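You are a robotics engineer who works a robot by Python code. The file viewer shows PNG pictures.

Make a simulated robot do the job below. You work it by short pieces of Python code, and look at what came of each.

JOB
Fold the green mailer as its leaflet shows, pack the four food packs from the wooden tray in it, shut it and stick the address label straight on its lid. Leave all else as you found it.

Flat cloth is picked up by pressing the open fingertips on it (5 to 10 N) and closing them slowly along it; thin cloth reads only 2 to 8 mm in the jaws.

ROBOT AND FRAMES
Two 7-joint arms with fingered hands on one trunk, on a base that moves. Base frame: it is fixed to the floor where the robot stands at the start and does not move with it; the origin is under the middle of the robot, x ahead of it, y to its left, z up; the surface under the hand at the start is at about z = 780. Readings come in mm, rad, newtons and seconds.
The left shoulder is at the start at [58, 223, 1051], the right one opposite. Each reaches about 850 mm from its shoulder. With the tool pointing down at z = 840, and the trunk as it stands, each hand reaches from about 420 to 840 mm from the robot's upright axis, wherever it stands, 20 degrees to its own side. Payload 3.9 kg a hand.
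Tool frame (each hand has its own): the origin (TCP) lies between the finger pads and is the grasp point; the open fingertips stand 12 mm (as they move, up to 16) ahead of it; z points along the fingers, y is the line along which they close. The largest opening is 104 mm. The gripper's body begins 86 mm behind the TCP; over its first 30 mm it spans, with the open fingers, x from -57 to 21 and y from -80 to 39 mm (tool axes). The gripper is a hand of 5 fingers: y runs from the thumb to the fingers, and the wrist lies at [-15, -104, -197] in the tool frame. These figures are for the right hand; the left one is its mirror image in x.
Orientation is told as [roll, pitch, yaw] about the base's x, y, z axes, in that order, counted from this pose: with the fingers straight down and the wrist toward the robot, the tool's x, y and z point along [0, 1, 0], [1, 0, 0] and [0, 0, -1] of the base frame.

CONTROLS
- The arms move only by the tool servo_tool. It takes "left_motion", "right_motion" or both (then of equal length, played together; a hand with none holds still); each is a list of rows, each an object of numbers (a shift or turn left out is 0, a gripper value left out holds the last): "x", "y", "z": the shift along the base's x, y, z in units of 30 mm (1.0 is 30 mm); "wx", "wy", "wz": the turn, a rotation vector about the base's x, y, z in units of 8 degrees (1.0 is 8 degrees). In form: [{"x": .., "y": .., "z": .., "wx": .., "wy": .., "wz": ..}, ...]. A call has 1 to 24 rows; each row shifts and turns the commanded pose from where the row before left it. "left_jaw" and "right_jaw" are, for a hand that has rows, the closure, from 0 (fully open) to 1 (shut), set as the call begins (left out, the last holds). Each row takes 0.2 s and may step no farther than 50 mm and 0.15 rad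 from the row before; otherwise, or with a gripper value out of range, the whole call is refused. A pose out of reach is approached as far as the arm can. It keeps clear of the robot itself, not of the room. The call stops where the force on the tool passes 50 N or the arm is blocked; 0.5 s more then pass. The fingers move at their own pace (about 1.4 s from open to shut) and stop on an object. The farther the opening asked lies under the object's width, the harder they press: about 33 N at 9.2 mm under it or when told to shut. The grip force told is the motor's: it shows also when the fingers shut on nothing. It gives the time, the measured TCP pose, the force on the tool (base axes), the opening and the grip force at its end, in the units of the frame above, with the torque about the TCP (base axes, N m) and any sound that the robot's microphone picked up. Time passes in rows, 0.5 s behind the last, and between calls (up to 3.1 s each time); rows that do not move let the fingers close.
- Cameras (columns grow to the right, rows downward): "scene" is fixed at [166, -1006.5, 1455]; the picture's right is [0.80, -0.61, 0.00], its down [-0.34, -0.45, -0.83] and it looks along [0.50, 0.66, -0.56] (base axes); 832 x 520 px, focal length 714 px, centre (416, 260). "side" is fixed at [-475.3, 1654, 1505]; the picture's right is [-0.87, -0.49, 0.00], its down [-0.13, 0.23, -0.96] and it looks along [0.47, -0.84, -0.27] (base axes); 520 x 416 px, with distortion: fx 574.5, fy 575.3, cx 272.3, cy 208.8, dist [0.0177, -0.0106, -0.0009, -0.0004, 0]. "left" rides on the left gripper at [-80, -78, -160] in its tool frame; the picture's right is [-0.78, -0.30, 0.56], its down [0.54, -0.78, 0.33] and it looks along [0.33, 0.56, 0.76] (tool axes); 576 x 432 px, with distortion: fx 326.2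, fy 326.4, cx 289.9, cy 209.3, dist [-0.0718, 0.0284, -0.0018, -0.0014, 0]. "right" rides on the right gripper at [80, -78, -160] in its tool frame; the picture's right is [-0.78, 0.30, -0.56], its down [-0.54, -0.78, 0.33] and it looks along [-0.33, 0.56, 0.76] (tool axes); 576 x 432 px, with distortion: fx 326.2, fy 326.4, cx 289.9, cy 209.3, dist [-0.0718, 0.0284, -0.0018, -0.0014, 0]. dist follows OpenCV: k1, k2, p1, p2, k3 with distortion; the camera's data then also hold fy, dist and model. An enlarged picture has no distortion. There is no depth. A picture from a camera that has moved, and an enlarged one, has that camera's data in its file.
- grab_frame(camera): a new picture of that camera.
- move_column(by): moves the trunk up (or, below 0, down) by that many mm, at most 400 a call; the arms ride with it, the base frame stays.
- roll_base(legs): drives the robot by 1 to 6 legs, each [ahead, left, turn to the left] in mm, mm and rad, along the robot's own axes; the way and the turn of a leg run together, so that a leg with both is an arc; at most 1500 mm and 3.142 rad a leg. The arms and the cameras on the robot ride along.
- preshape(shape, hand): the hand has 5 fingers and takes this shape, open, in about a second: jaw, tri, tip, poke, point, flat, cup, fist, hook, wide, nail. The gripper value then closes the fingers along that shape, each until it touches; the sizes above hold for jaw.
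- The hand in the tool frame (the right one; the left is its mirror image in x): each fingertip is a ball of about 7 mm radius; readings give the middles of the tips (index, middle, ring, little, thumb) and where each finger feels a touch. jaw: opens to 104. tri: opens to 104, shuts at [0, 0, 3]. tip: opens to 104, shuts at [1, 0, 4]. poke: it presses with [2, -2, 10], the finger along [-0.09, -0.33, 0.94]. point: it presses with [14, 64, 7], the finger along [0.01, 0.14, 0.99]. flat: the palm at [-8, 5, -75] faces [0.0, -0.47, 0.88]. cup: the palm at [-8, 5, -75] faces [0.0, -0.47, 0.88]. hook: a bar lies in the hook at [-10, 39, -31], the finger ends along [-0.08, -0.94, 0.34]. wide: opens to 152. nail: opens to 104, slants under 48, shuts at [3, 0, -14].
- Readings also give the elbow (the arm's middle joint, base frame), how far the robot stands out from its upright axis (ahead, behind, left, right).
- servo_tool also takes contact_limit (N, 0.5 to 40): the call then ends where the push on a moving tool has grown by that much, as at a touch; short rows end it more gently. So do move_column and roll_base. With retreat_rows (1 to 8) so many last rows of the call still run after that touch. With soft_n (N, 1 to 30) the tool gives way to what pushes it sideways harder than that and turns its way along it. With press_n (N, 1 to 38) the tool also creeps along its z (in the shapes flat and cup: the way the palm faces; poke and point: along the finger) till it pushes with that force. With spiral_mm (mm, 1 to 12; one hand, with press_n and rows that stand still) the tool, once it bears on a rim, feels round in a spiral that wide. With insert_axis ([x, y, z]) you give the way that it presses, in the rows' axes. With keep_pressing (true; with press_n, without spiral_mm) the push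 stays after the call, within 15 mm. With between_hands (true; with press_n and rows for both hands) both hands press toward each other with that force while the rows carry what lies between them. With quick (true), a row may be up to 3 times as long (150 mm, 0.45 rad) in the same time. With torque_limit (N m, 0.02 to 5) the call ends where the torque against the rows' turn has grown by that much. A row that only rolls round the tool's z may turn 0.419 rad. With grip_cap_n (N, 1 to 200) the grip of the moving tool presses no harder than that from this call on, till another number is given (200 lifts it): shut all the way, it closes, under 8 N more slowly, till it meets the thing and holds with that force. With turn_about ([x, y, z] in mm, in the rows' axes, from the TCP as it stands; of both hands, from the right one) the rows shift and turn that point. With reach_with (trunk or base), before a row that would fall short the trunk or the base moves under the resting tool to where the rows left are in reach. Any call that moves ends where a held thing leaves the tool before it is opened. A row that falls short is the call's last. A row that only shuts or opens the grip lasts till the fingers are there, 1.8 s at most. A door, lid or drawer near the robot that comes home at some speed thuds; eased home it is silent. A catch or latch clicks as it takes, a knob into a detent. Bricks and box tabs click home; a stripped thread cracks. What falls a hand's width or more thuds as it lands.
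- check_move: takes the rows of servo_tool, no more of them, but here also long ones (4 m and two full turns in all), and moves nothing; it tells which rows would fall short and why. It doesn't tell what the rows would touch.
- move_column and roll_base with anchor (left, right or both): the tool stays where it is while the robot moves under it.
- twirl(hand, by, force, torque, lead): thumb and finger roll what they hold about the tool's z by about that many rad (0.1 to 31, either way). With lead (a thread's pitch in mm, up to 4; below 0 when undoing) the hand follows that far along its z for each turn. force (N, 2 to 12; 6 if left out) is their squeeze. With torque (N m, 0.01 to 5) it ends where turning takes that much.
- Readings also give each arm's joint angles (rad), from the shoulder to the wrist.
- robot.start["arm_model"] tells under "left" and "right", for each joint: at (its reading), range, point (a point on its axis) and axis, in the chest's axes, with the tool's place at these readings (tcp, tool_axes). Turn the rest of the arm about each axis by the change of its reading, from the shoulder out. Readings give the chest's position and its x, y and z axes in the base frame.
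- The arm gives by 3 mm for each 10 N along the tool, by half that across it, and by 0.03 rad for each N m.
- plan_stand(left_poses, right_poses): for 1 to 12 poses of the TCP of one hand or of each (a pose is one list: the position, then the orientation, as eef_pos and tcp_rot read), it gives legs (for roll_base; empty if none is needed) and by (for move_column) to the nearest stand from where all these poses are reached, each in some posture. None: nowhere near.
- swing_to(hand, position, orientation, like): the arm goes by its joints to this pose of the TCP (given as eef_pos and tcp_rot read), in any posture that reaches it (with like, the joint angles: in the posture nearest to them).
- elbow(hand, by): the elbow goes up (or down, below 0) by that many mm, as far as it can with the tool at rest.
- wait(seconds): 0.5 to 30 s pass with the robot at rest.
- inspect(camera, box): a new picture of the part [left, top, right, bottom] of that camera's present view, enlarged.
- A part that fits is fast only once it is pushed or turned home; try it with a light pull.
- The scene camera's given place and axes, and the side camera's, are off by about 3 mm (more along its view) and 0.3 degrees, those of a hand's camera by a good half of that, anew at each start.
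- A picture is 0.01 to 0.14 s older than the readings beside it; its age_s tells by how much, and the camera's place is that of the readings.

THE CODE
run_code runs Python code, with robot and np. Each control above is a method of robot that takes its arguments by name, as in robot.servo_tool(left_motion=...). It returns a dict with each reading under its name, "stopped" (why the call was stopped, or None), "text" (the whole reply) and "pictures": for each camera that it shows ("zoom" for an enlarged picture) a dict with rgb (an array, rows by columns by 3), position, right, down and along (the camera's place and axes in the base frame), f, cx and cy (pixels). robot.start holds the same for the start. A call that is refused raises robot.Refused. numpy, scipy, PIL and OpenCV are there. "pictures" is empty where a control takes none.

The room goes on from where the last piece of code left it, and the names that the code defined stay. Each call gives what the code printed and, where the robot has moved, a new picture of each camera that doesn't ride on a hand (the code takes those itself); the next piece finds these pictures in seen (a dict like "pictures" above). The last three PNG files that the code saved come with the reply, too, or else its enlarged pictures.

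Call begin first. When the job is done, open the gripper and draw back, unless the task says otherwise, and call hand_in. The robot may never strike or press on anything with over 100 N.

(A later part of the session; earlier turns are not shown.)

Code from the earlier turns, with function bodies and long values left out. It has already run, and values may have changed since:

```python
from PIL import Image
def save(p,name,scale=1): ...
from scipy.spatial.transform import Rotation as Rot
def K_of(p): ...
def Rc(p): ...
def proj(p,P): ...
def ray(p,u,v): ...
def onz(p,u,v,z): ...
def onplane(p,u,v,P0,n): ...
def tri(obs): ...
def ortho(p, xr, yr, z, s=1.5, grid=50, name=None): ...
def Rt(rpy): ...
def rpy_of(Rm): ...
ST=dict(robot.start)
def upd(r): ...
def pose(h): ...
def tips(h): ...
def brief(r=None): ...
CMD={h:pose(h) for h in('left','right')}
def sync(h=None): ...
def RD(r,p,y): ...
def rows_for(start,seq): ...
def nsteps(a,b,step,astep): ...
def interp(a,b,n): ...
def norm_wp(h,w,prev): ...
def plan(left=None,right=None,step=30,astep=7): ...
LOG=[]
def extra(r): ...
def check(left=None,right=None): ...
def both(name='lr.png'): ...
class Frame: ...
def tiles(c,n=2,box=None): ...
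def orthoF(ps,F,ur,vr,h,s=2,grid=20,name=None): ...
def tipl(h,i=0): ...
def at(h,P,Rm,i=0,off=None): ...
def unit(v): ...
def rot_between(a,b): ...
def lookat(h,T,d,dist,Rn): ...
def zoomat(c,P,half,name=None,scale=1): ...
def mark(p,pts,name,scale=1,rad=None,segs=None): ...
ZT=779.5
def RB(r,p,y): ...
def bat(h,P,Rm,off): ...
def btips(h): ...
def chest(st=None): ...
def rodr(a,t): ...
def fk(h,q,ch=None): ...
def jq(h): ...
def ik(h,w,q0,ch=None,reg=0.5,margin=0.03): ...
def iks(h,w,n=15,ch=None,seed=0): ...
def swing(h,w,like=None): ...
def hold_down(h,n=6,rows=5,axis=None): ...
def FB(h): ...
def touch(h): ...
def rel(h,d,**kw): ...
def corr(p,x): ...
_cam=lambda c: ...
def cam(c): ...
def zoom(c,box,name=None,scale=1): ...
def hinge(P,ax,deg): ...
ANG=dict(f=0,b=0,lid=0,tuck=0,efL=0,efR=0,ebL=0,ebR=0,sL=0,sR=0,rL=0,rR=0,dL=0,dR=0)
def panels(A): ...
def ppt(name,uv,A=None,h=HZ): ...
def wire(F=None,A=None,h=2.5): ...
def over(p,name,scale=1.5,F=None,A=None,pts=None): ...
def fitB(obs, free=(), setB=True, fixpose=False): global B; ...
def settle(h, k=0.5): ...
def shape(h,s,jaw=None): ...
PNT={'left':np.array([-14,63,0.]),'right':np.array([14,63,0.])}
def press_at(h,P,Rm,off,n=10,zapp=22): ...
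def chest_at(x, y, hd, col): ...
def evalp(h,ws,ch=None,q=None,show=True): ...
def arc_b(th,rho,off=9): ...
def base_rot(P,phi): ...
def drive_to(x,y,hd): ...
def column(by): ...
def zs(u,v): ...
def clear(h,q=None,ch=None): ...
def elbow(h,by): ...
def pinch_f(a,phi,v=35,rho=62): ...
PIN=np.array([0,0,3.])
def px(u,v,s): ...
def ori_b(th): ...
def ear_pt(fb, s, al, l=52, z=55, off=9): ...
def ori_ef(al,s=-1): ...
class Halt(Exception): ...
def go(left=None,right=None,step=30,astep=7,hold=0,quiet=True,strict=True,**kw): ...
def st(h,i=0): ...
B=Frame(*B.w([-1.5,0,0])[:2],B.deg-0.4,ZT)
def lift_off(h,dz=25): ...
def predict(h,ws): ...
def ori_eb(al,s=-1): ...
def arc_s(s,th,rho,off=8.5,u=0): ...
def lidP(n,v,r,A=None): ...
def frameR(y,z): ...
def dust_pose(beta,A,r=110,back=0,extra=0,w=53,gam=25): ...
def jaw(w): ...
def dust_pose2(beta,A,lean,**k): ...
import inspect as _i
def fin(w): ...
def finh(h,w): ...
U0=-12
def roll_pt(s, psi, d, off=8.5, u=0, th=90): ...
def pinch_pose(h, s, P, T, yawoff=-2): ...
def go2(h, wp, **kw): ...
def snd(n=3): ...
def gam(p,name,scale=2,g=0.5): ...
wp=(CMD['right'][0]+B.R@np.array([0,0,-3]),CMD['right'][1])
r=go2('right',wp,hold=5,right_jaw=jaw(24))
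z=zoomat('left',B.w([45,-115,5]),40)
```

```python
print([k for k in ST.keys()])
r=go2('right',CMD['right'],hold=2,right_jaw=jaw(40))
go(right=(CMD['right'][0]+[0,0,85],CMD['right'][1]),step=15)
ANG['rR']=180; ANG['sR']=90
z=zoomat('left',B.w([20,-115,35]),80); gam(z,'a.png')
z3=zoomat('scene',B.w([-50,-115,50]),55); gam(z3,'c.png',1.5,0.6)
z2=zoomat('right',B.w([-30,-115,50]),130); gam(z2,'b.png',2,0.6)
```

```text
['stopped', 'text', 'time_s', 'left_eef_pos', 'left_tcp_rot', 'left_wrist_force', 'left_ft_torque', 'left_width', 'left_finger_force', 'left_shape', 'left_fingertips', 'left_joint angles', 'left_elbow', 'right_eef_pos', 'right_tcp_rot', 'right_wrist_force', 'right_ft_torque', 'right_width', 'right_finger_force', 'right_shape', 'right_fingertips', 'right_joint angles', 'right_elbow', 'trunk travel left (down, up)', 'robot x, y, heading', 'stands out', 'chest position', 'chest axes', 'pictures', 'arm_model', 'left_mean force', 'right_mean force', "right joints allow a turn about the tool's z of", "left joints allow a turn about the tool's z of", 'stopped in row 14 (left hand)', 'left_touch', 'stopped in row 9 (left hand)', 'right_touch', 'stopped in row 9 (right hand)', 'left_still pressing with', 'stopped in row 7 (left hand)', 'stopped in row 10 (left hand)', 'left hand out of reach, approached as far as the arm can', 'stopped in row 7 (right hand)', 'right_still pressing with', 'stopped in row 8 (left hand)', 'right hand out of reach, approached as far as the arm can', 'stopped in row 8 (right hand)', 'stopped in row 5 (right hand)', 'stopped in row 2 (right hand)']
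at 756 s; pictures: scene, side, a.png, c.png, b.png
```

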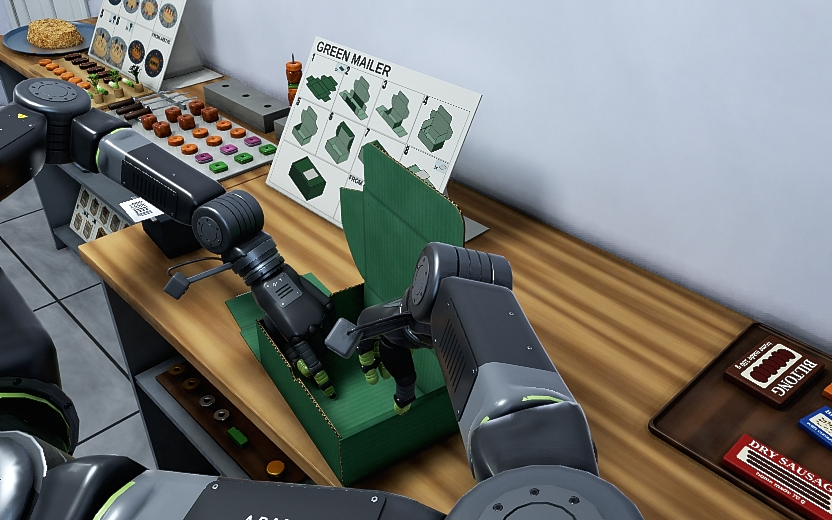

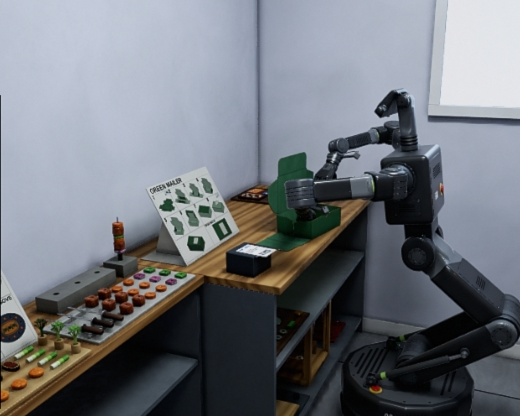

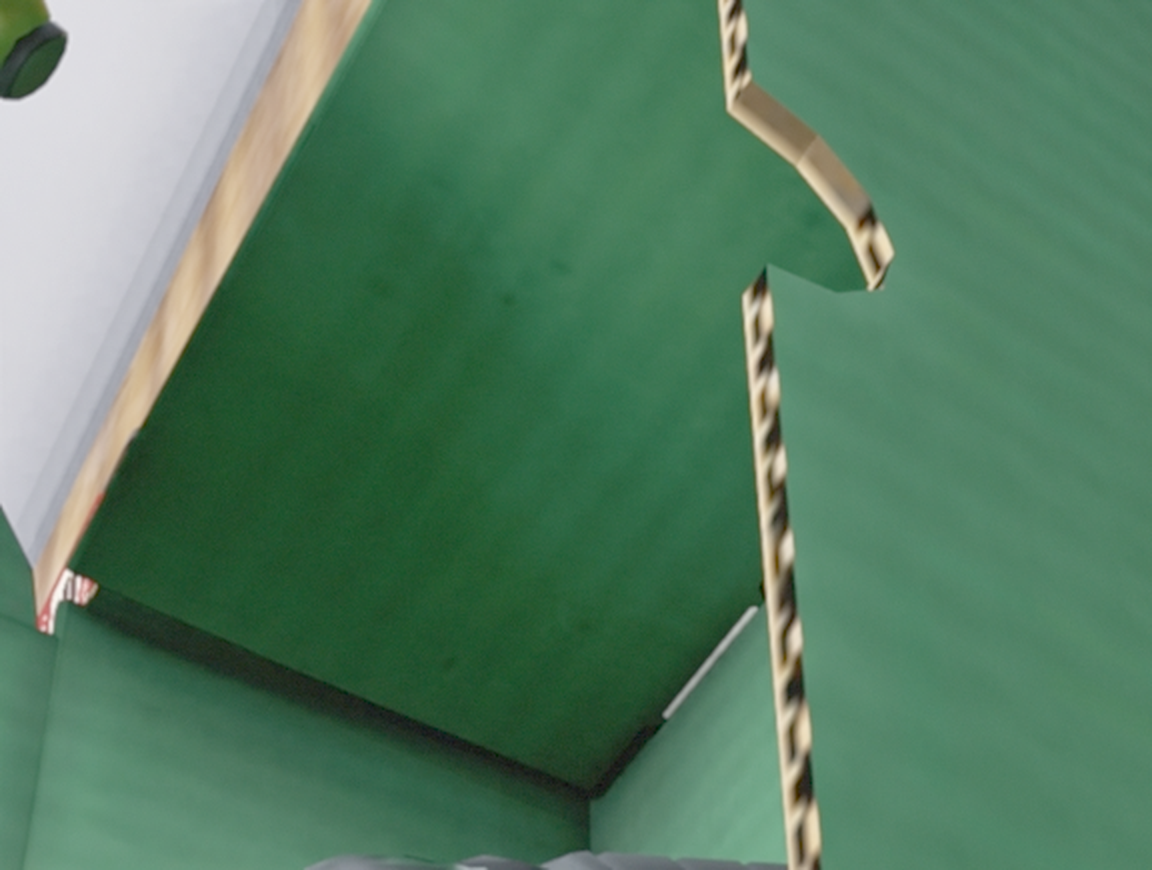

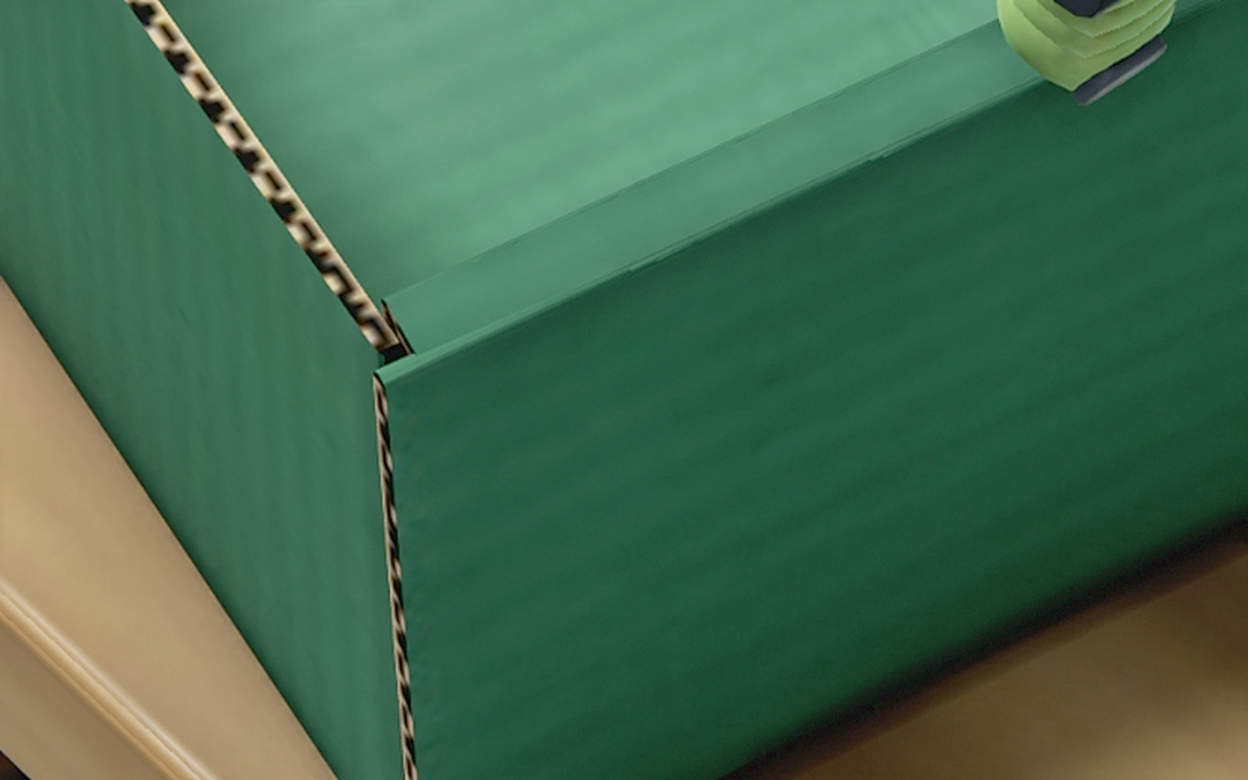

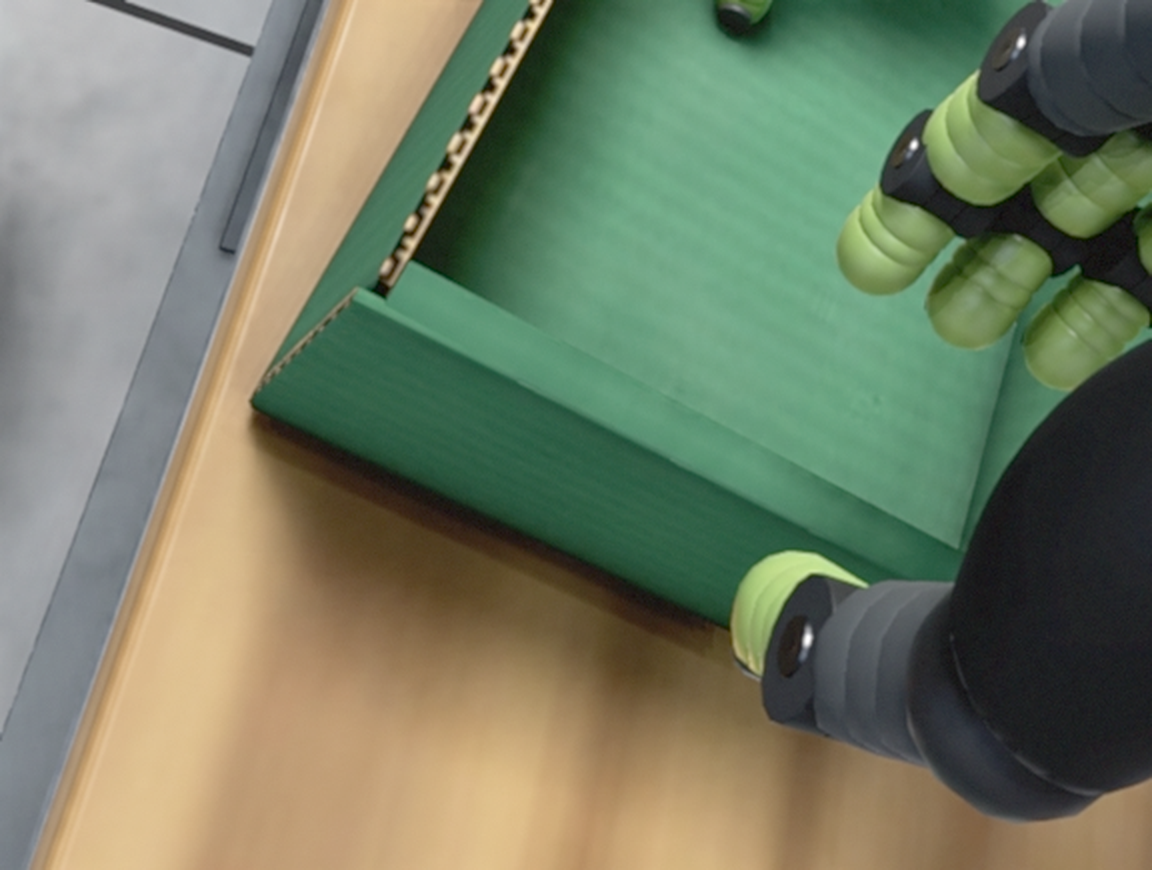

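```python
RJ0=RB(0,0,90)
za=zoomat('left',B.w([45,-115,5]),30)
go(right=bat('right',[-8,-117,102],RJ0,fin(40)),step=15)
r=go2('right',bat('right',[-8,-117,84],RJ0,fin(40)),step=2,contact_limit=3); st('right',1); snd(1)
for n in (8,16):
    r=upd(robot.servo_tool(right_motion=[{}]*8,press_n=n,insert_axis=[0,0,-1])); LOG.append(r['text']); sync('right'); st('right',1); snd(1)
    print(extra(r))
zb=zoomat('left',B.w([45,-115,5]),30)
im=np.hstack([za['rgb'],zb['rgb']]); gam({'rgb':im},'a.png',1.3)
z3=zoomat('scene',B.w([-50,-115,50]),55); gam(z3,'c.png',1.5,0.6)
```

```text
STOP stopped in row 8 (right hand): the force on the tool changed by as much as was asked; the 
r tip [   0.3 -116.4   90.9] F [ 0.3 -0.2  1.4] [-, [-6.5, 26.8, 12.3], -, -, -] heard: click, click | stopped in row 8 (right hand): the force on the tool changed
SOUND heard: click, click
r tip [   0.5 -116.2   91.6] F [-0.7  0.9  6.9] [-, [-6.5, 24.6, 10.7], -, -, -] 
left_mean force: [-0.02, 0.79, 15.6]
left_still pressing with: 16
left_touch: [[-18.4, 66.8, 4.8], -, -, -, -]
right_mean force: [-0.64, 1.0, 6.88]
right_touch: [-, [-6.5, 24.6, 10.7], -, -, -]
r tip [  -0.7 -114.8   90.8] F [-2.1  0.1 14.6] [-, [-7.2, 25.1, 11.4], -, -, -] 
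left_mean force: [0.97, 0.02, 15.14]
left_still pressing with: 16
left_touch: [[-18.2, 66.7, 5.0], -, -, -, -]
right_mean force: [-2.11, 0.32, 14.62]
right_touch: [-, [-7.2, 25.1, 11.4], -, -, -]
at 763 s; pictures: scene, side, a.png, c.png
```

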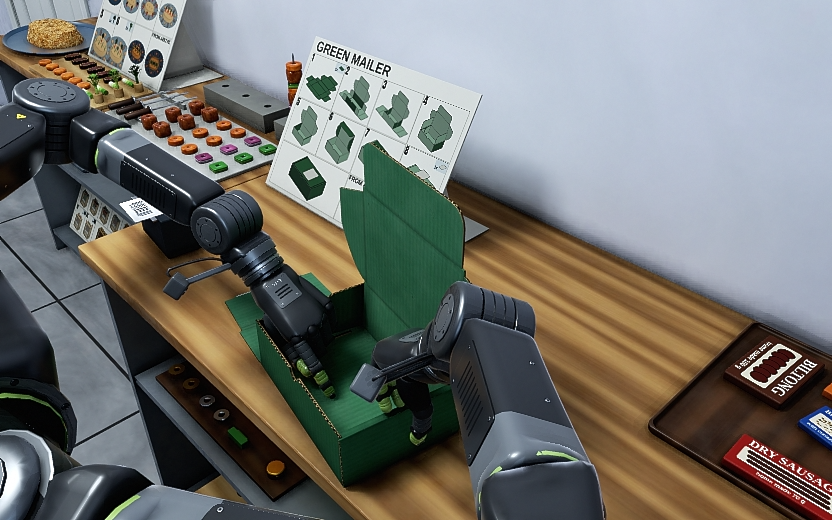

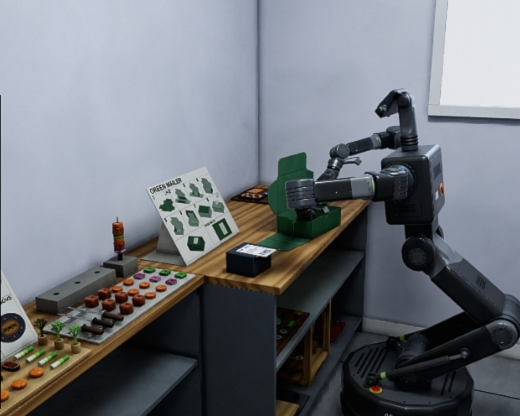

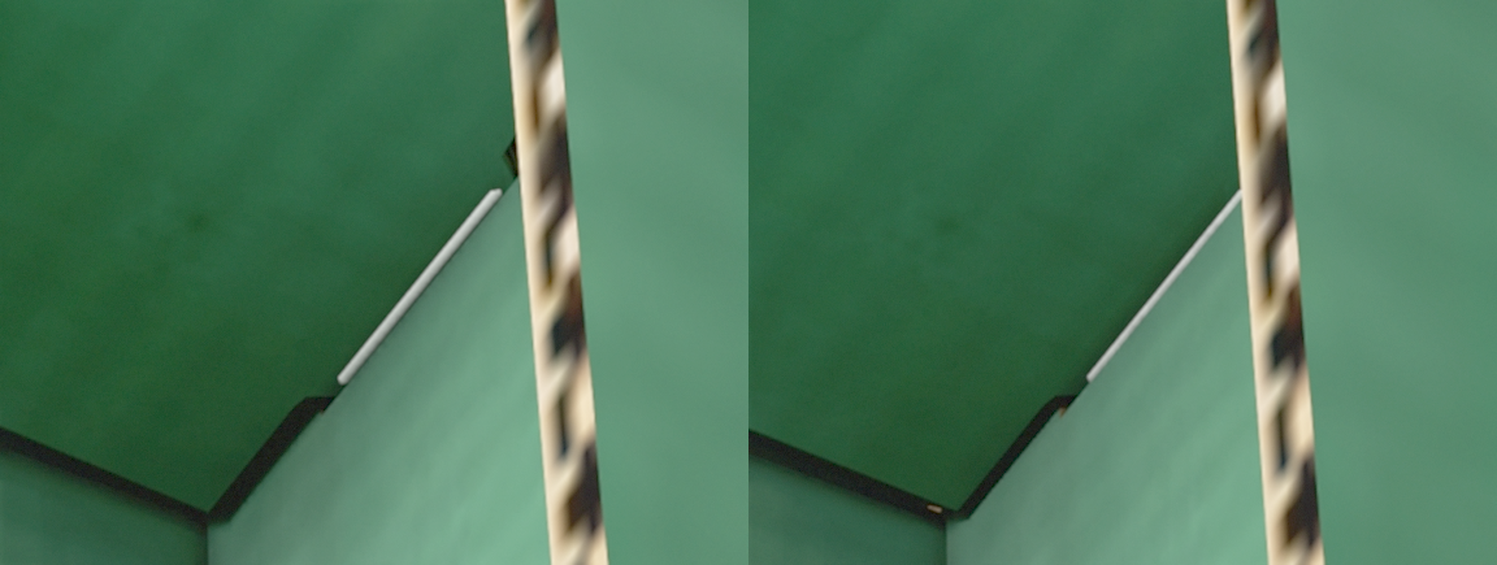

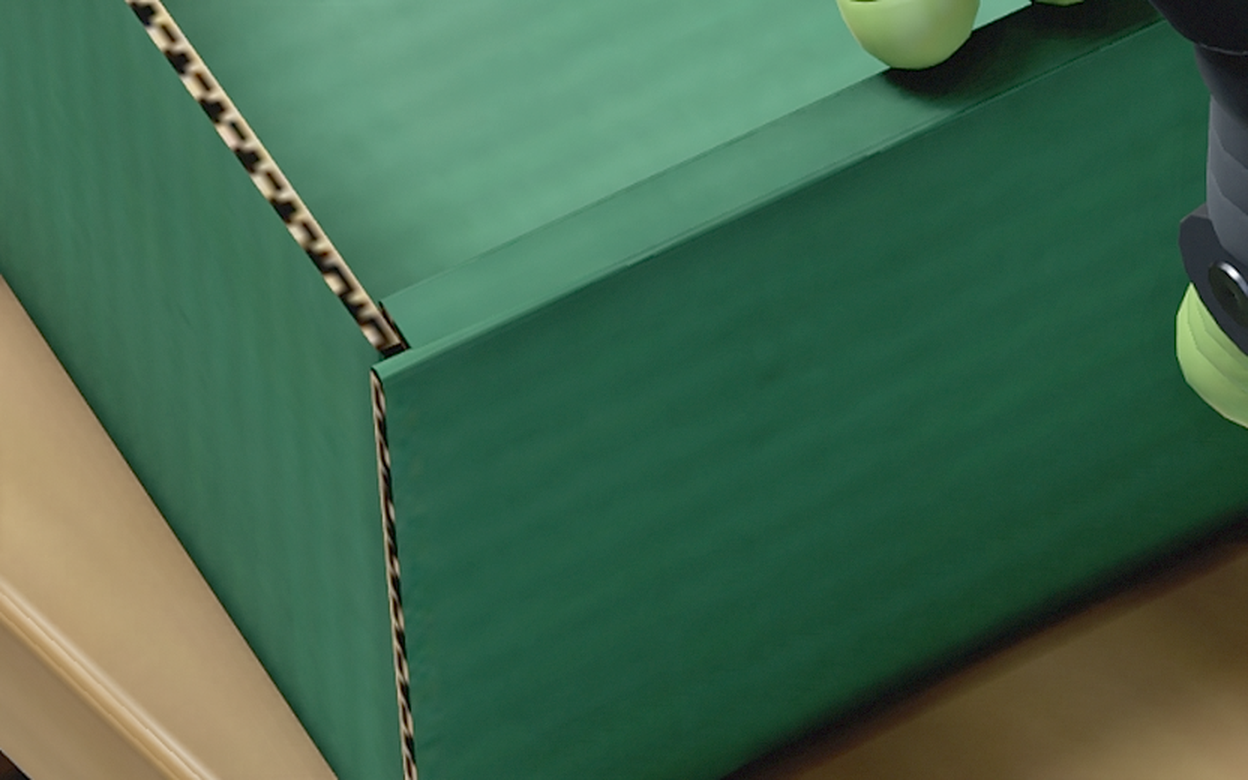

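```python
r=upd(robot.servo_tool(right_motion=[{}]*20,press_n=12,insert_axis=[0,0,-1])); LOG.append(r['text']); sync('right')
go2('right',(CMD['right'][0]+[0,0,14],CMD['right'][1]),step=7,hold=3); snd(2)
zc=zoomat('left',B.w([45,-115,5]),30)
im=np.hstack([zb['rgb'],zc['rgb']]); gam({'rgb':im},'a.png',1.3)
B_old=B
THL=np.array([-0.4,-31.4,-15.4])
for fr in [(530,-440,7),(525,-440,12)]:
    B=Frame(*fr,ZT); print(B)
    ws=[bat('left',[-20,320,60],RB(0,-20,-88),THL),bat('left',[-20,290,12],RB(0,-25,-88),THL)]+[bat('left',arc_s(1,th,146,u=-20),RB(0,-25,-88),THL) for th in (10,40,70,95)]
    ws+=[bat('left',arc_s(1,th,146,u=U0),RB(0,-28,-88),finh('left',56)) for th in (45,90)]+[bat('left',roll_pt(1,88,52,u=U0),RB(0,-30,-88),finh('left',72)),bat('left',[U0,108,36],RB(0,0,-88),finh('left',9))]
    predict('left',ws)
    predict('right',[bat('right',[-12,-120,60],RB(0,0,90),PIN),bat('right',[-28,-16,10],RB(-14,-5,82),PNT['right'])])
B=B_old
```

```text
Frame(530.0,-440.0,7.00,779.5)
   l err 0.0 marg 0.41 elb [ 190.  120. 1040.] wr [466.   7. 985.] {'label': 67, 'table': 144, 'leaflet': 250, 'wall': 895}
   l err 0.0 marg 0.31 elb [ 206.  112. 1016.] wr [468. -11. 925.] {'label': 18, 'table': 84, 'leaflet': 220, 'wall': 895}
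   l err 0.0 marg 0.34 elb [ 215.  108. 1016.] wr [470. -32. 932.] {'label': 34, 'table': 90, 'leaflet': 223, 'wall': 895}
   l err 0.0 marg 0.41 elb [ 224.  108. 1039.] wr [ 474.  -60. 1002.] {'label': 98, 'table': 161, 'leaflet': 259, 'wall': 895}
   l err 0.0 marg 0.49 elb [ 262.   91. 1059.] wr [ 481. -119. 1049.] {'label': 140, 'table': 208, 'leaflet': 282, 'wall': 895}
   l err 0.0 marg 0.57 elb [ 306.   61. 1075.] wr [ 489. -180. 1061.] {'label': 156, 'table': 219, 'leaflet': 288, 'wall': 863}
   l err 0.0 marg 0.23 elb [ 191.  120. 1043.] wr [468.   7. 991.] {'label': 72, 'table': 149, 'leaflet': 251, 'wall': 895}
   l err 0.0 marg 0.35 elb [ 246.   99. 1060.] wr [ 480.  -93. 1040.] {'label': 132, 'table': 198, 'leaflet': 276, 'wall': 895}
   l err 0.0 marg 0.39 elb [ 285.   74. 1030.] wr [ 486. -146.  976.] {'label': 97, 'table': 135, 'leaflet': 245, 'wall': 895}
   l err 0.0 marg 0.52 elb [ 342.   20. 1121.] wr [ 499. -218. 1018.] {'label': 184, 'table': 176, 'leaflet': 262, 'wall': 824}
   r err 0.0 marg 0.65 elb [ 358. -880. 1099.] wr [ 560. -662. 1040.] {'label': 658, 'table': 198, 'leaflet': 455, 'wall': 179}
   r err 0.0 marg 0.44 elb [ 344. -894. 1073.] wr [ 481. -643.  973.] {'label': 625, 'table': 131, 'leaflet': 455, 'wall': 167}
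Frame(525.0,-440.0,12.00,779.5)
   l err 0.0 marg 0.44 elb [ 156.  128. 1050.] wr [422.  -0. 985.] {'label': 68, 'table': 144, 'leaflet': 288, 'wall': 895}
   l err 0.0 marg 0.31 elb [ 178.  122. 1029.] wr [426. -18. 925.] {'label': 22, 'table': 84, 'leaflet': 258, 'wall': 895}
   l err 0.0 marg 0.35 elb [ 190.  119. 1029.] wr [430. -39. 932.] {'label': 38, 'table': 90, 'leaflet': 259, 'wall': 895}
   l err 0.0 marg 0.45 elb [ 199.  117. 1050.] wr [ 436.  -66. 1002.] {'label': 103, 'table': 161, 'leaflet': 292, 'wall': 895}
   l err 0.0 marg 0.44 elb [ 245.   99. 1074.] wr [ 448. -124. 1049.] {'label': 150, 'table': 208, 'leaflet': 311, 'wall': 895}
   l err 0.0 marg 0.46 elb [ 296.   66. 1098.] wr [ 461. -185. 1061.] {'label': 174, 'table': 219, 'leaflet': 313, 'wall': 861}
   l err 0.0 marg 0.23 elb [ 157.  128. 1056.] wr [424.  -0. 991.] {'label': 74, 'table': 149, 'leaflet': 289, 'wall': 895}
   l err 0.0 marg 0.36 elb [ 226.  108. 1079.] wr [ 445.  -99. 1040.] {'label': 143, 'table': 198, 'leaflet': 307, 'wall': 895}
   l err 0.0 marg 0.38 elb [ 276.   82. 1051.] wr [ 456. -151.  976.] {'label': 110, 'table': 135, 'leaflet': 272, 'wall': 895}
   l err 0.0 marg 0.13 elb [ 342.  -18. 1200.] wr [ 474. -221. 1018.] {'label': 227, 'table': 176, 'leaflet': 284, 'wall': 824}
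   r err 0.0 marg 0.62 elb [ 367. -872. 1097.] wr [ 575. -659. 1040.] {'label': 655, 'table': 198, 'leaflet': 446, 'wall': 186}
   r err 0.0 marg 0.49 elb [ 348. -891. 1075.] wr [ 494. -647.  973.] {'label': 629, 'table': 131, 'leaflet': 452, 'wall': 169}
at 769 s; pictures: scene, side, a.png
```

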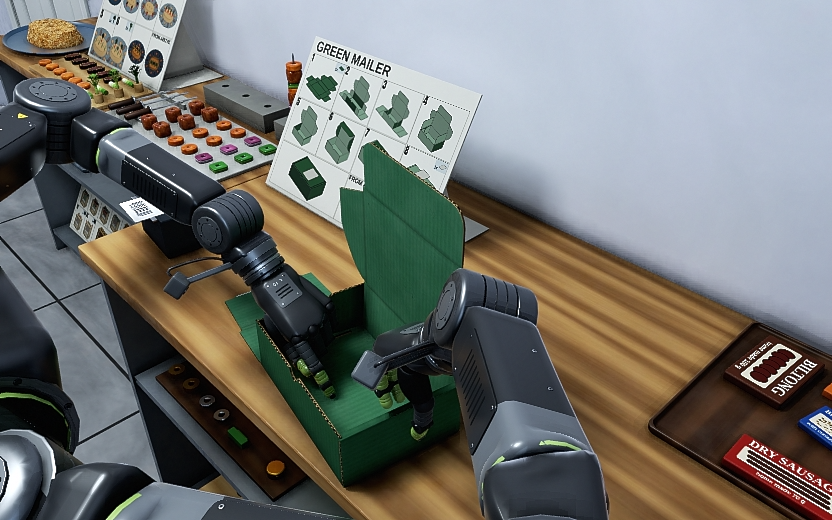

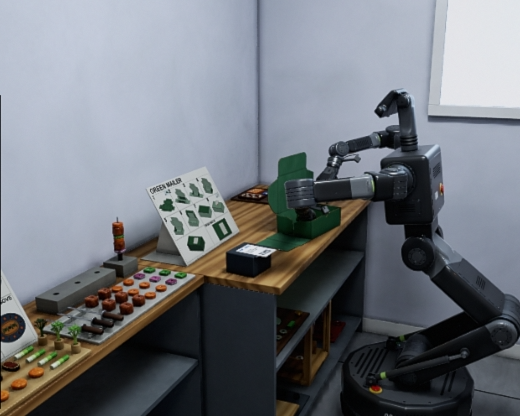

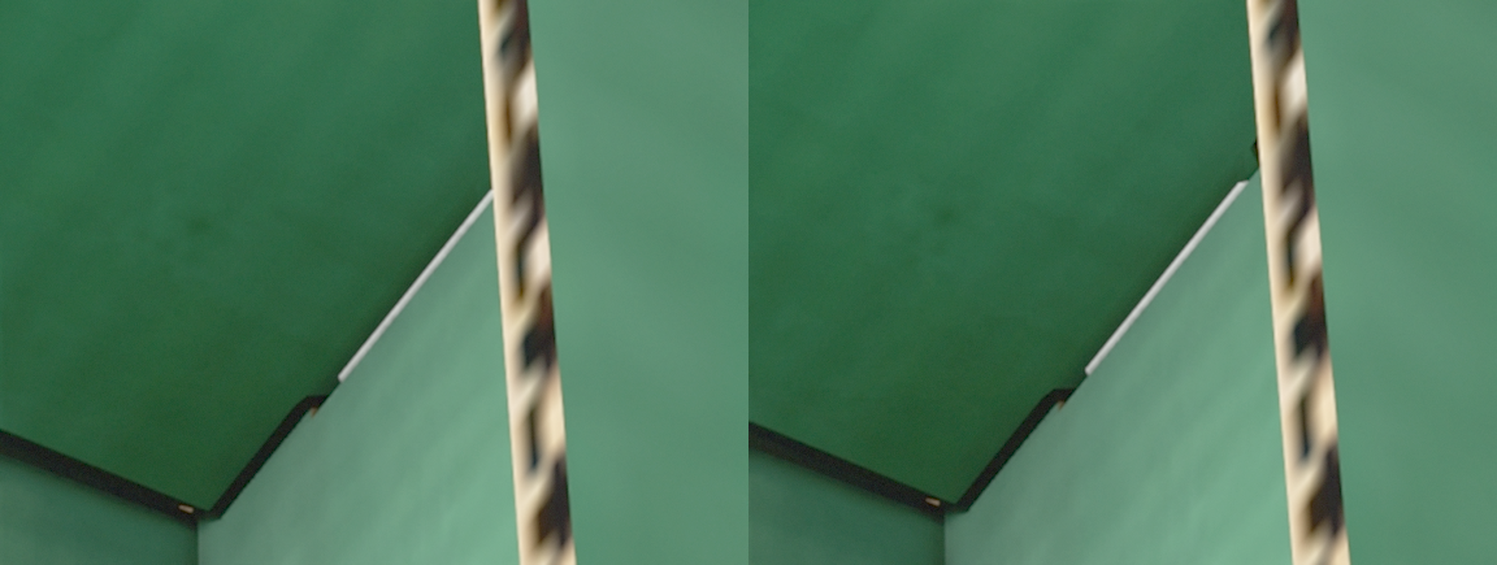

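```python
RJ0=RB(0,0,90)
go(right=[bat('right',[-8,-120,112],RJ0,PIN),bat('right',[-8,-120,52],RJ0,PIN)],step=15); st('right',1)
r=go2('right',CMD['right'],hold=6,right_jaw=1,grip_cap_n=25); print(ST['right_width'],ST['right_finger_force']); st('right',1)
lift_off('left',25)
go(left=(CMD['left'][0]+[0,0,110],CMD['left'][1]),step=20)
go(left=bat('left',[-30,230,170],RB(0,-10,-76),PIN),step=30); print(clear('left'))
st('right',1); st('left')
z=zoomat('scene',B.w([0,0,80]),200); over(z,'b.png',1.5)
```

```text
r tip [  3.4 -92.   46.1] F [-0.1 -0.  -0.3]  
1.2 25.7
r tip [   2.4 -110.7   46.6] F [0.3 1.6 0.3] [[7.4, 3.9, 5.5], [-10.3, 4.4, 4.0], [-27.3, 4.5, 1.0], [-42.0, 3.9, -12.2], [1.2, -5.9, 3.0]] 
{'label': 184, 'table': 253, 'leaflet': 305, 'wall': 896}
r tip [   1.8 -112.5   48.7] F [-1.1  0.2  0.2] [[6.7, 4.3, 5.0], [-9.8, 2.8, 4.2], [-25.9, 2.0, 0.2], [-42.1, -0.1, -11.7], [0.9, -6.0, 3.4]] 
l tip [-30.7 167.1 183.7] F [0.5 0.4 0. ]
at 779 s; pictures: scene, side, b.png
```

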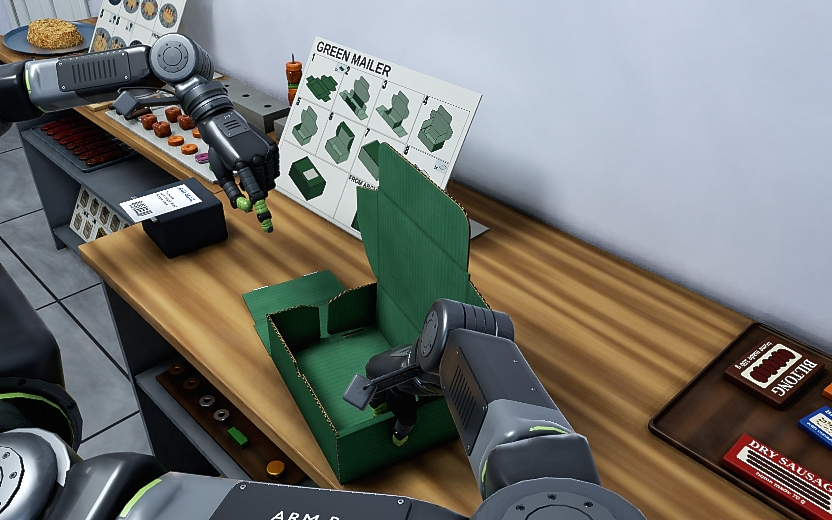

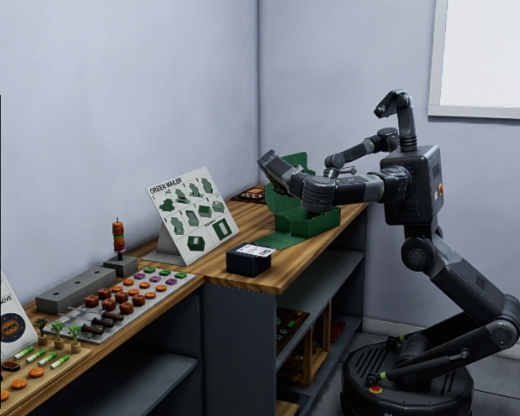

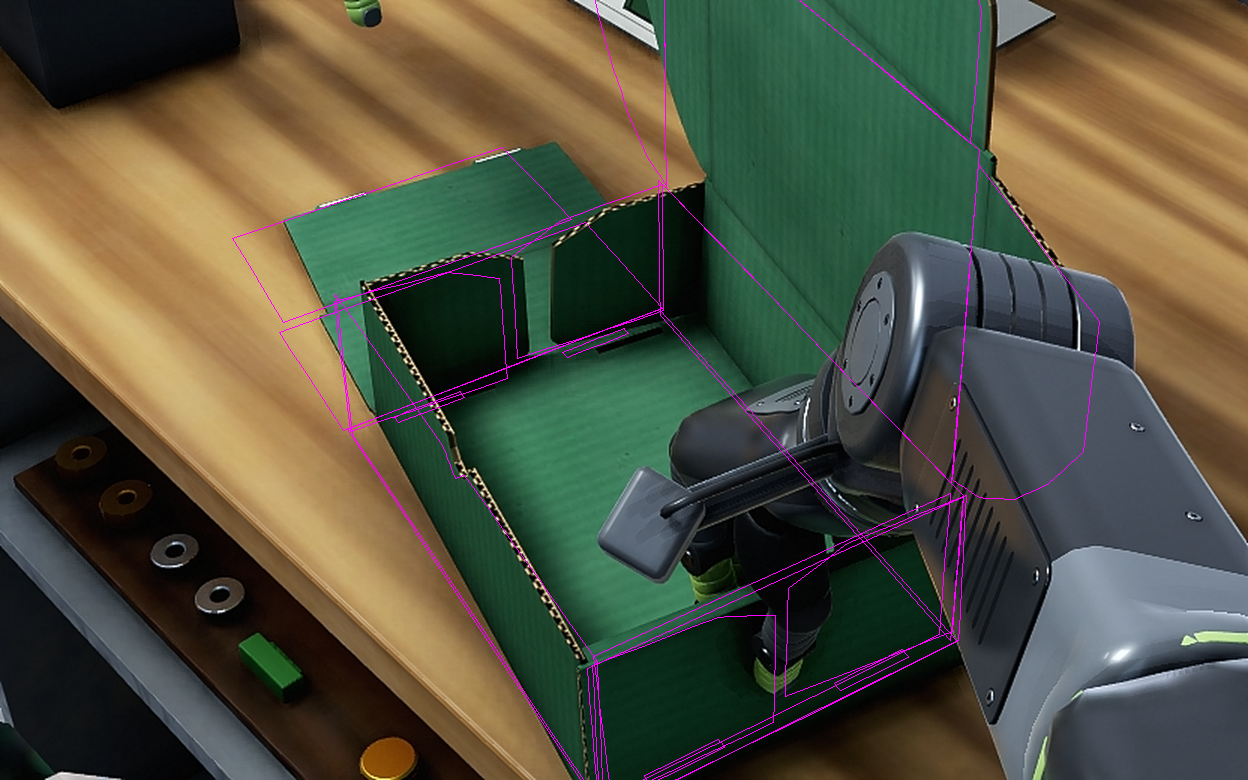

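```python
fitB([(z,'rL',(-73.5,285),px(284,220,1.5)),(z,'rL',(73.5,285),px(556,141,1.5)),(z,'f',(-157.5,120.5),px(362,285,1.5)),(z,'b',(157,120.5),px(706,181,1.5)),(z,'sR',(-80.5,-203),px(580,660,1.5))],free=('f','b'))
def carry(h,F0,F1,w=None):
    p,Rm=w or CMD[h]; dR=F1.R@F0.R.T
    return (F1.o+dR@(p-F0.o),dR@Rm)
B1=Frame(532,-455,7,ZT)
w=carry('right',B,B1); predict('right',[w]); print(np.degrees(rpy_of(w[1])))
Bm=Frame((B.o[0]+B1.o[0])/2+5,(B.o[1]+B1.o[1])/2,(B.deg+B1.deg)/2,ZT)
r=go2('right',[carry('right',B,Bm),w],step=6,astep=2); st('right',1); snd(1)
B=B1
z=zoomat('scene',B.w([0,30,80]),210); over(z,'b.png',1.5)
```

```text
Frame(519.2,-425.1,-8.96,779.5) {'f': np.float64(89.1), 'b': np.float64(85.3)} res mm [0.4 0.3 1.4 1.4 2.1]
   r err 0.0 marg 0.64 elb [ 360. -879. 1089.] wr [ 574. -672. 1031.] {'label': 666, 'table': 189, 'leaflet': 455, 'wall': 180}
[  0.   0. 101.]
r tip [  48.8 -131.5   45.7] F [-0.1 -0.7  0.8] [[7.4, 5.6, 5.5], [-9.9, 3.1, 4.5], [-26.3, 0.9, -1.0], -, [0.0, -4.4, 3.4]]
at 782 s; pictures: scene, side, b.png
```

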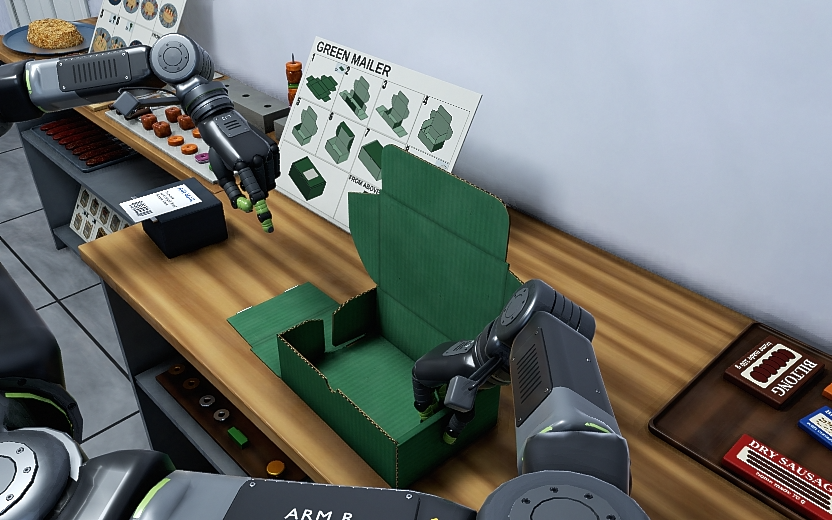

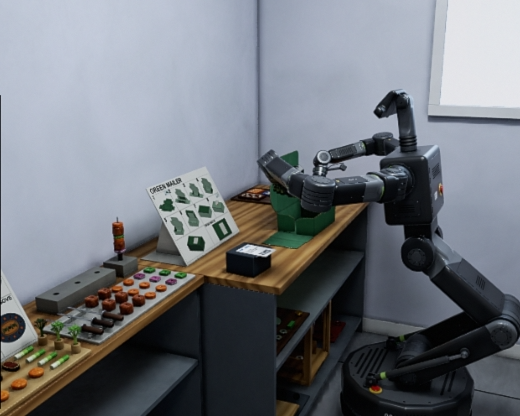

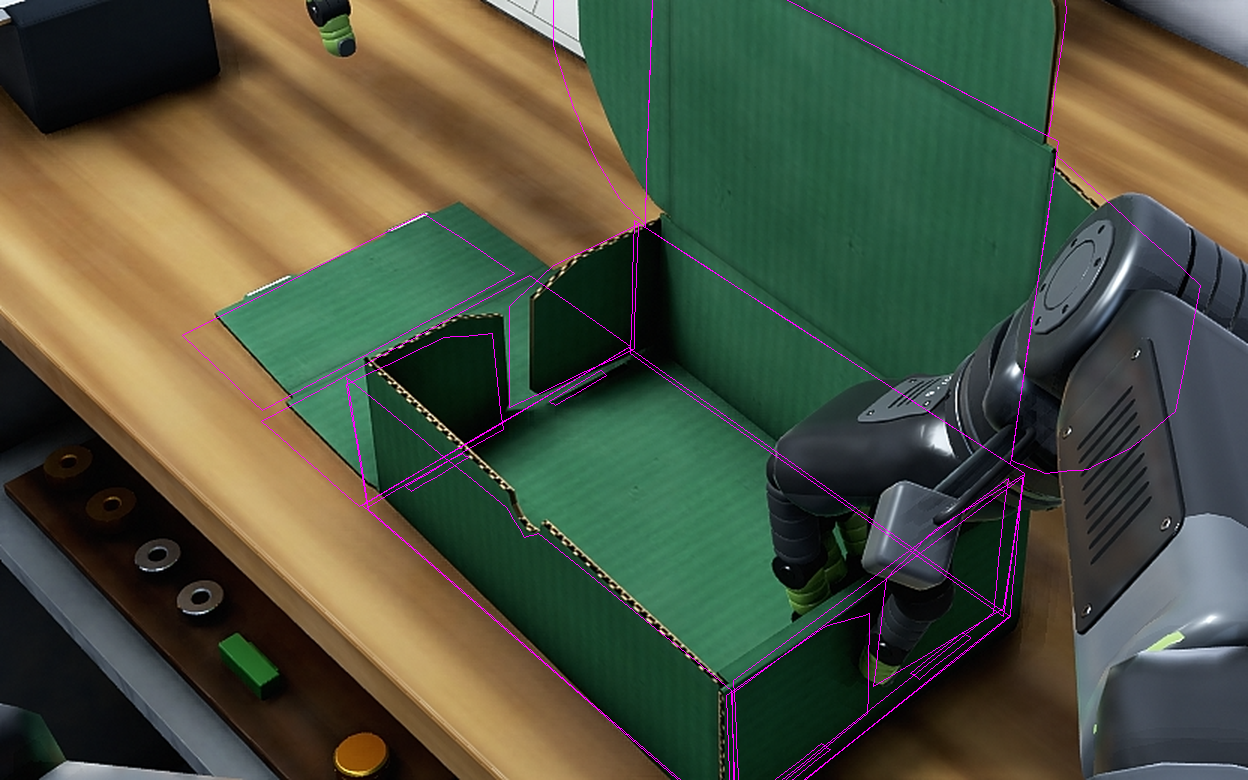

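```python
z=zoomat('scene',B.w([10,110,110]),140); over(z,'a.png',1.5)
pl=cam('left'); save(pl,'b.png',2)
pr=cam('right'); save(pr,'c.png',2)
```

```text
at 782 s; pictures: a.png, b.png, c.png
```

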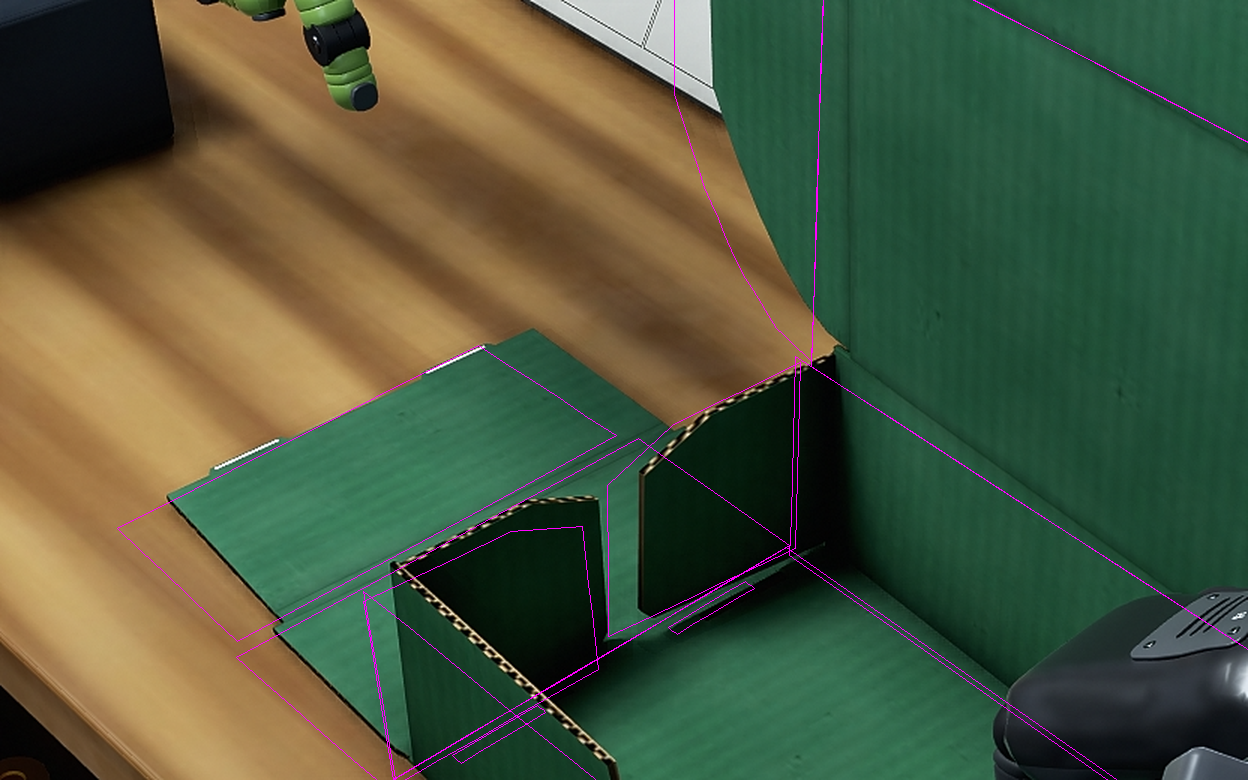

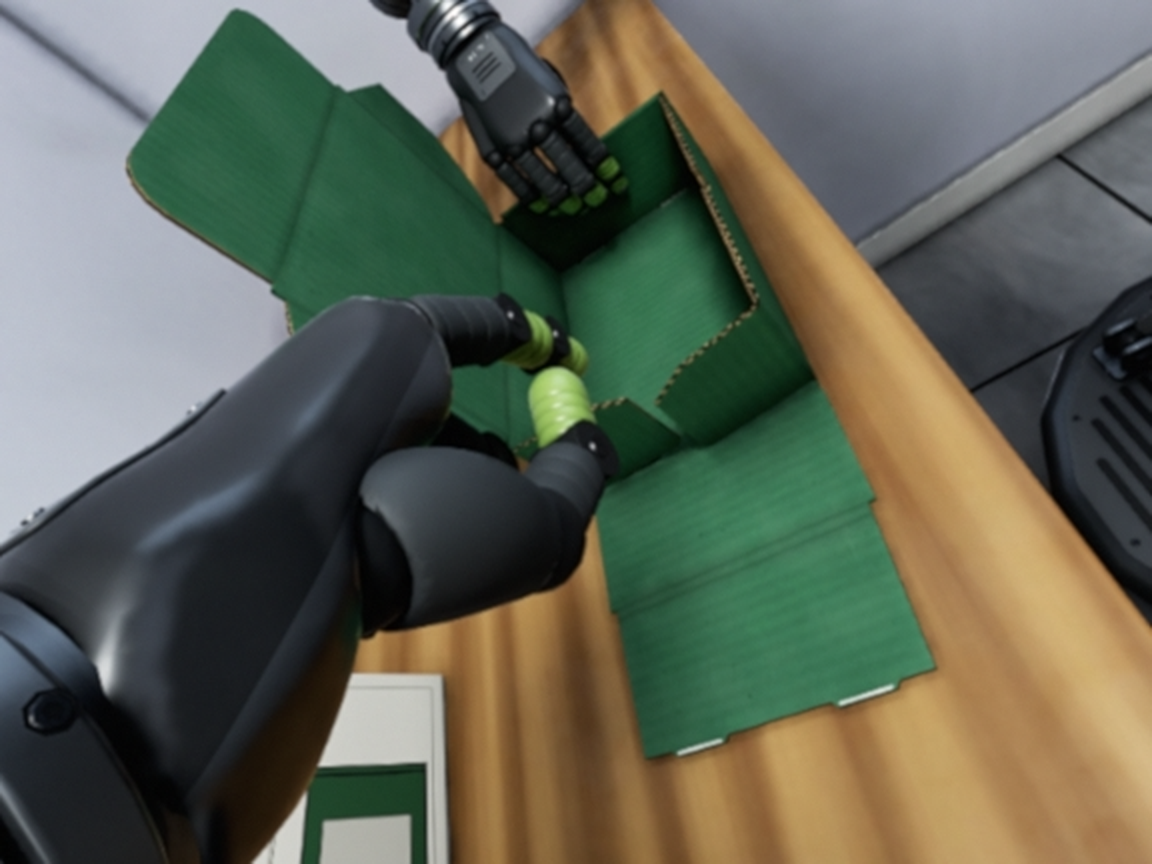

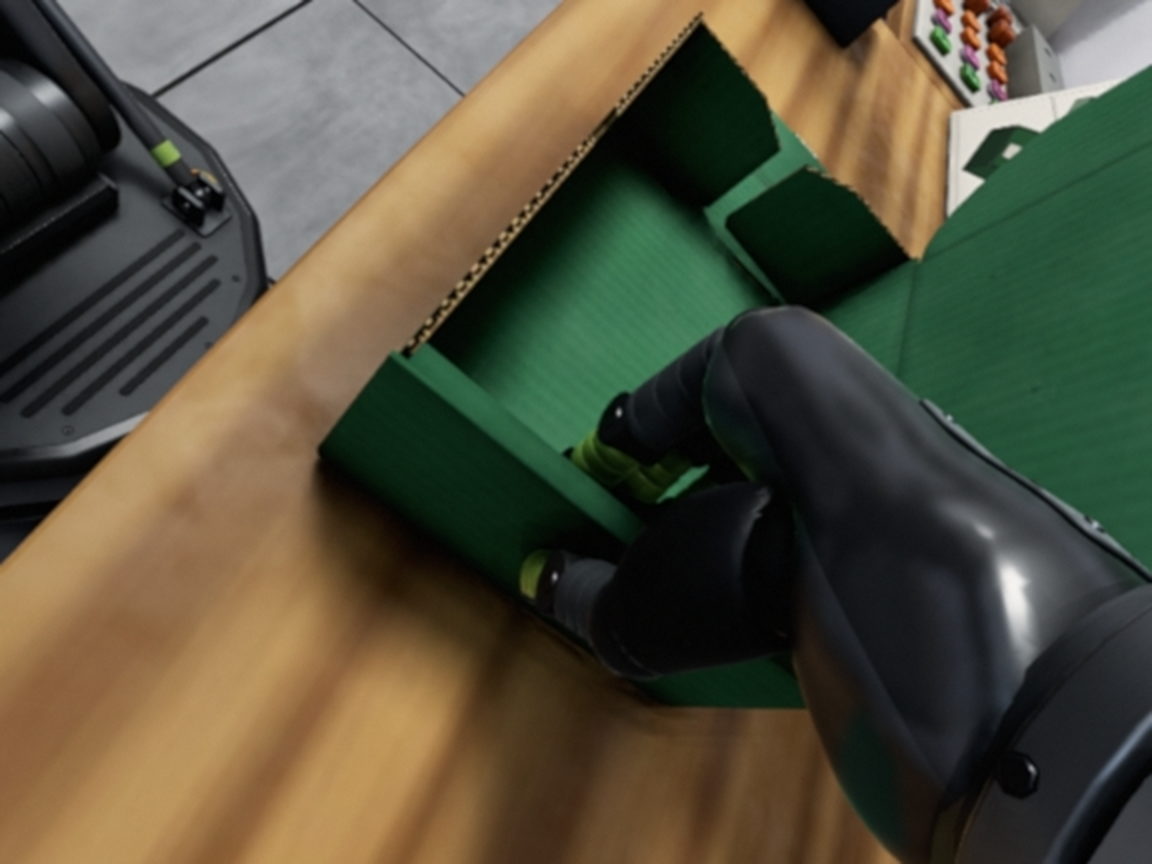

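```python
fitB([(z,'rL',(-73.5,285),px(168,497,1.5)),(z,'rL',(73.5,285),px(532,329,1.5)),(z,'f',(-157.5,120.5),px(393,564,1.5)),(z,'b',(157,120.5),px(838,348,1.5)),
      (z,'efL',(-140,195.5),px(598,499,1.5)),(z,'ebL',(140,195.5),px(642,472,1.5)),(pl,'rL',(-73.5,285),px(935,668,2)),(pl,'rL',(73.5,285),px(646,758,2)),(pl,'f',(-157.5,120.5),px(755,305,2)),(pl,'f',(-157.5,-120.5),px(662,95,2))],free=('f','b','efL','ebL'))
shape('left','nail',0.54); THL=tipl('left',4); print(THL)
RLn=RB(0,-20,-88)
ws=[bat('left',[-20,305,90],RLn,THL),bat('left',[-20,305,14],RLn,THL)]
predict('left',ws)
go(left=ws[0]); print(clear('left')); go(left=ws[1],step=12,contact_limit=3); print(btips('left'),clear('left'))
def tilt_pose(w,deg):
    piv=B.w([0,-124.8,0]); dR=Rot.from_rotvec(B.R[:,0]*np.radians(deg)).as_matrix()
    return (piv+dR@(w[0]-piv),dR@w[1])
W0=CMD['right']; W0d=(W0[0]+[0,0,-2.5],W0[1])
go2('right',W0d,step=2); st('right',1)
go2('right',tilt_pose(W0d,5),step=2,astep=1,hold=1); st('right',1)
z=zoomat('scene',B.w([0,130,60]),200); over(z,'a.png',1.5)
z2=zoomat('side',B.w([0,200,60]),90); save(z2,'b.png',2)
```

```text
Frame(535.9,-452.1,3.32,779.5) {'f': np.float64(91.4), 'b': np.float64(84.9), 'efL': np.float64(85.7), 'ebL': np.float64(90.8)} res mm [2.3 1.7 2.5 2.  0.7 0.9 0.9 1.8 1.  0.3]
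left nail 47.1 [[-1.0, 31.2, -14.4], [8.5, -4.1, -46.6], [25.1, -8.1, -55.9], [37.9, -7.0, -61.5], [-1.4, -31.8, -14.3]]
[ -1.4 -31.8 -14.3]
   l err 0.0 marg 0.43 elb [ 227.  108. 1039.] wr [ 503.  -17. 1017.] {'label': 101, 'table': 175, 'leaflet': 236, 'wall': 896}
   l err 0.0 marg 0.43 elb [ 233.  102. 1013.] wr [503. -17. 941.] {'label': 34, 'table': 99, 'leaflet': 198, 'wall': 896}
{'label': 100, 'table': 174, 'leaflet': 238, 'wall': 896}
[[-17.  245.8  35.6]
 [ -9.4 290.4  53.6]
 [  6.9 298.   61. ]
 [ 19.7 299.4  66.7]
 [-19.8 304.8  13.7]] {'label': 34, 'table': 100, 'leaflet': 201, 'wall': 895}
r tip [   4.9 -110.6   45.3] F [-0.7 -1.5  6.1] [[7.0, 4.8, 5.5], [-9.4, 3.3, 3.7], [-26.9, 2.5, -1.7], -, [0.9, -4.6, 2.9]] 
r tip [   7.1 -115.1   46.1] F [-1.3  1.3  5.4] [[6.1, 5.3, 4.8], [-9.8, 3.9, 2.2], [-27.1, 2.5, -1.4], [-41.8, 0.9, -12.9], [-0.3, -4.7, 3.4]]
at 791 s; pictures: scene, side, a.png, b.png
```

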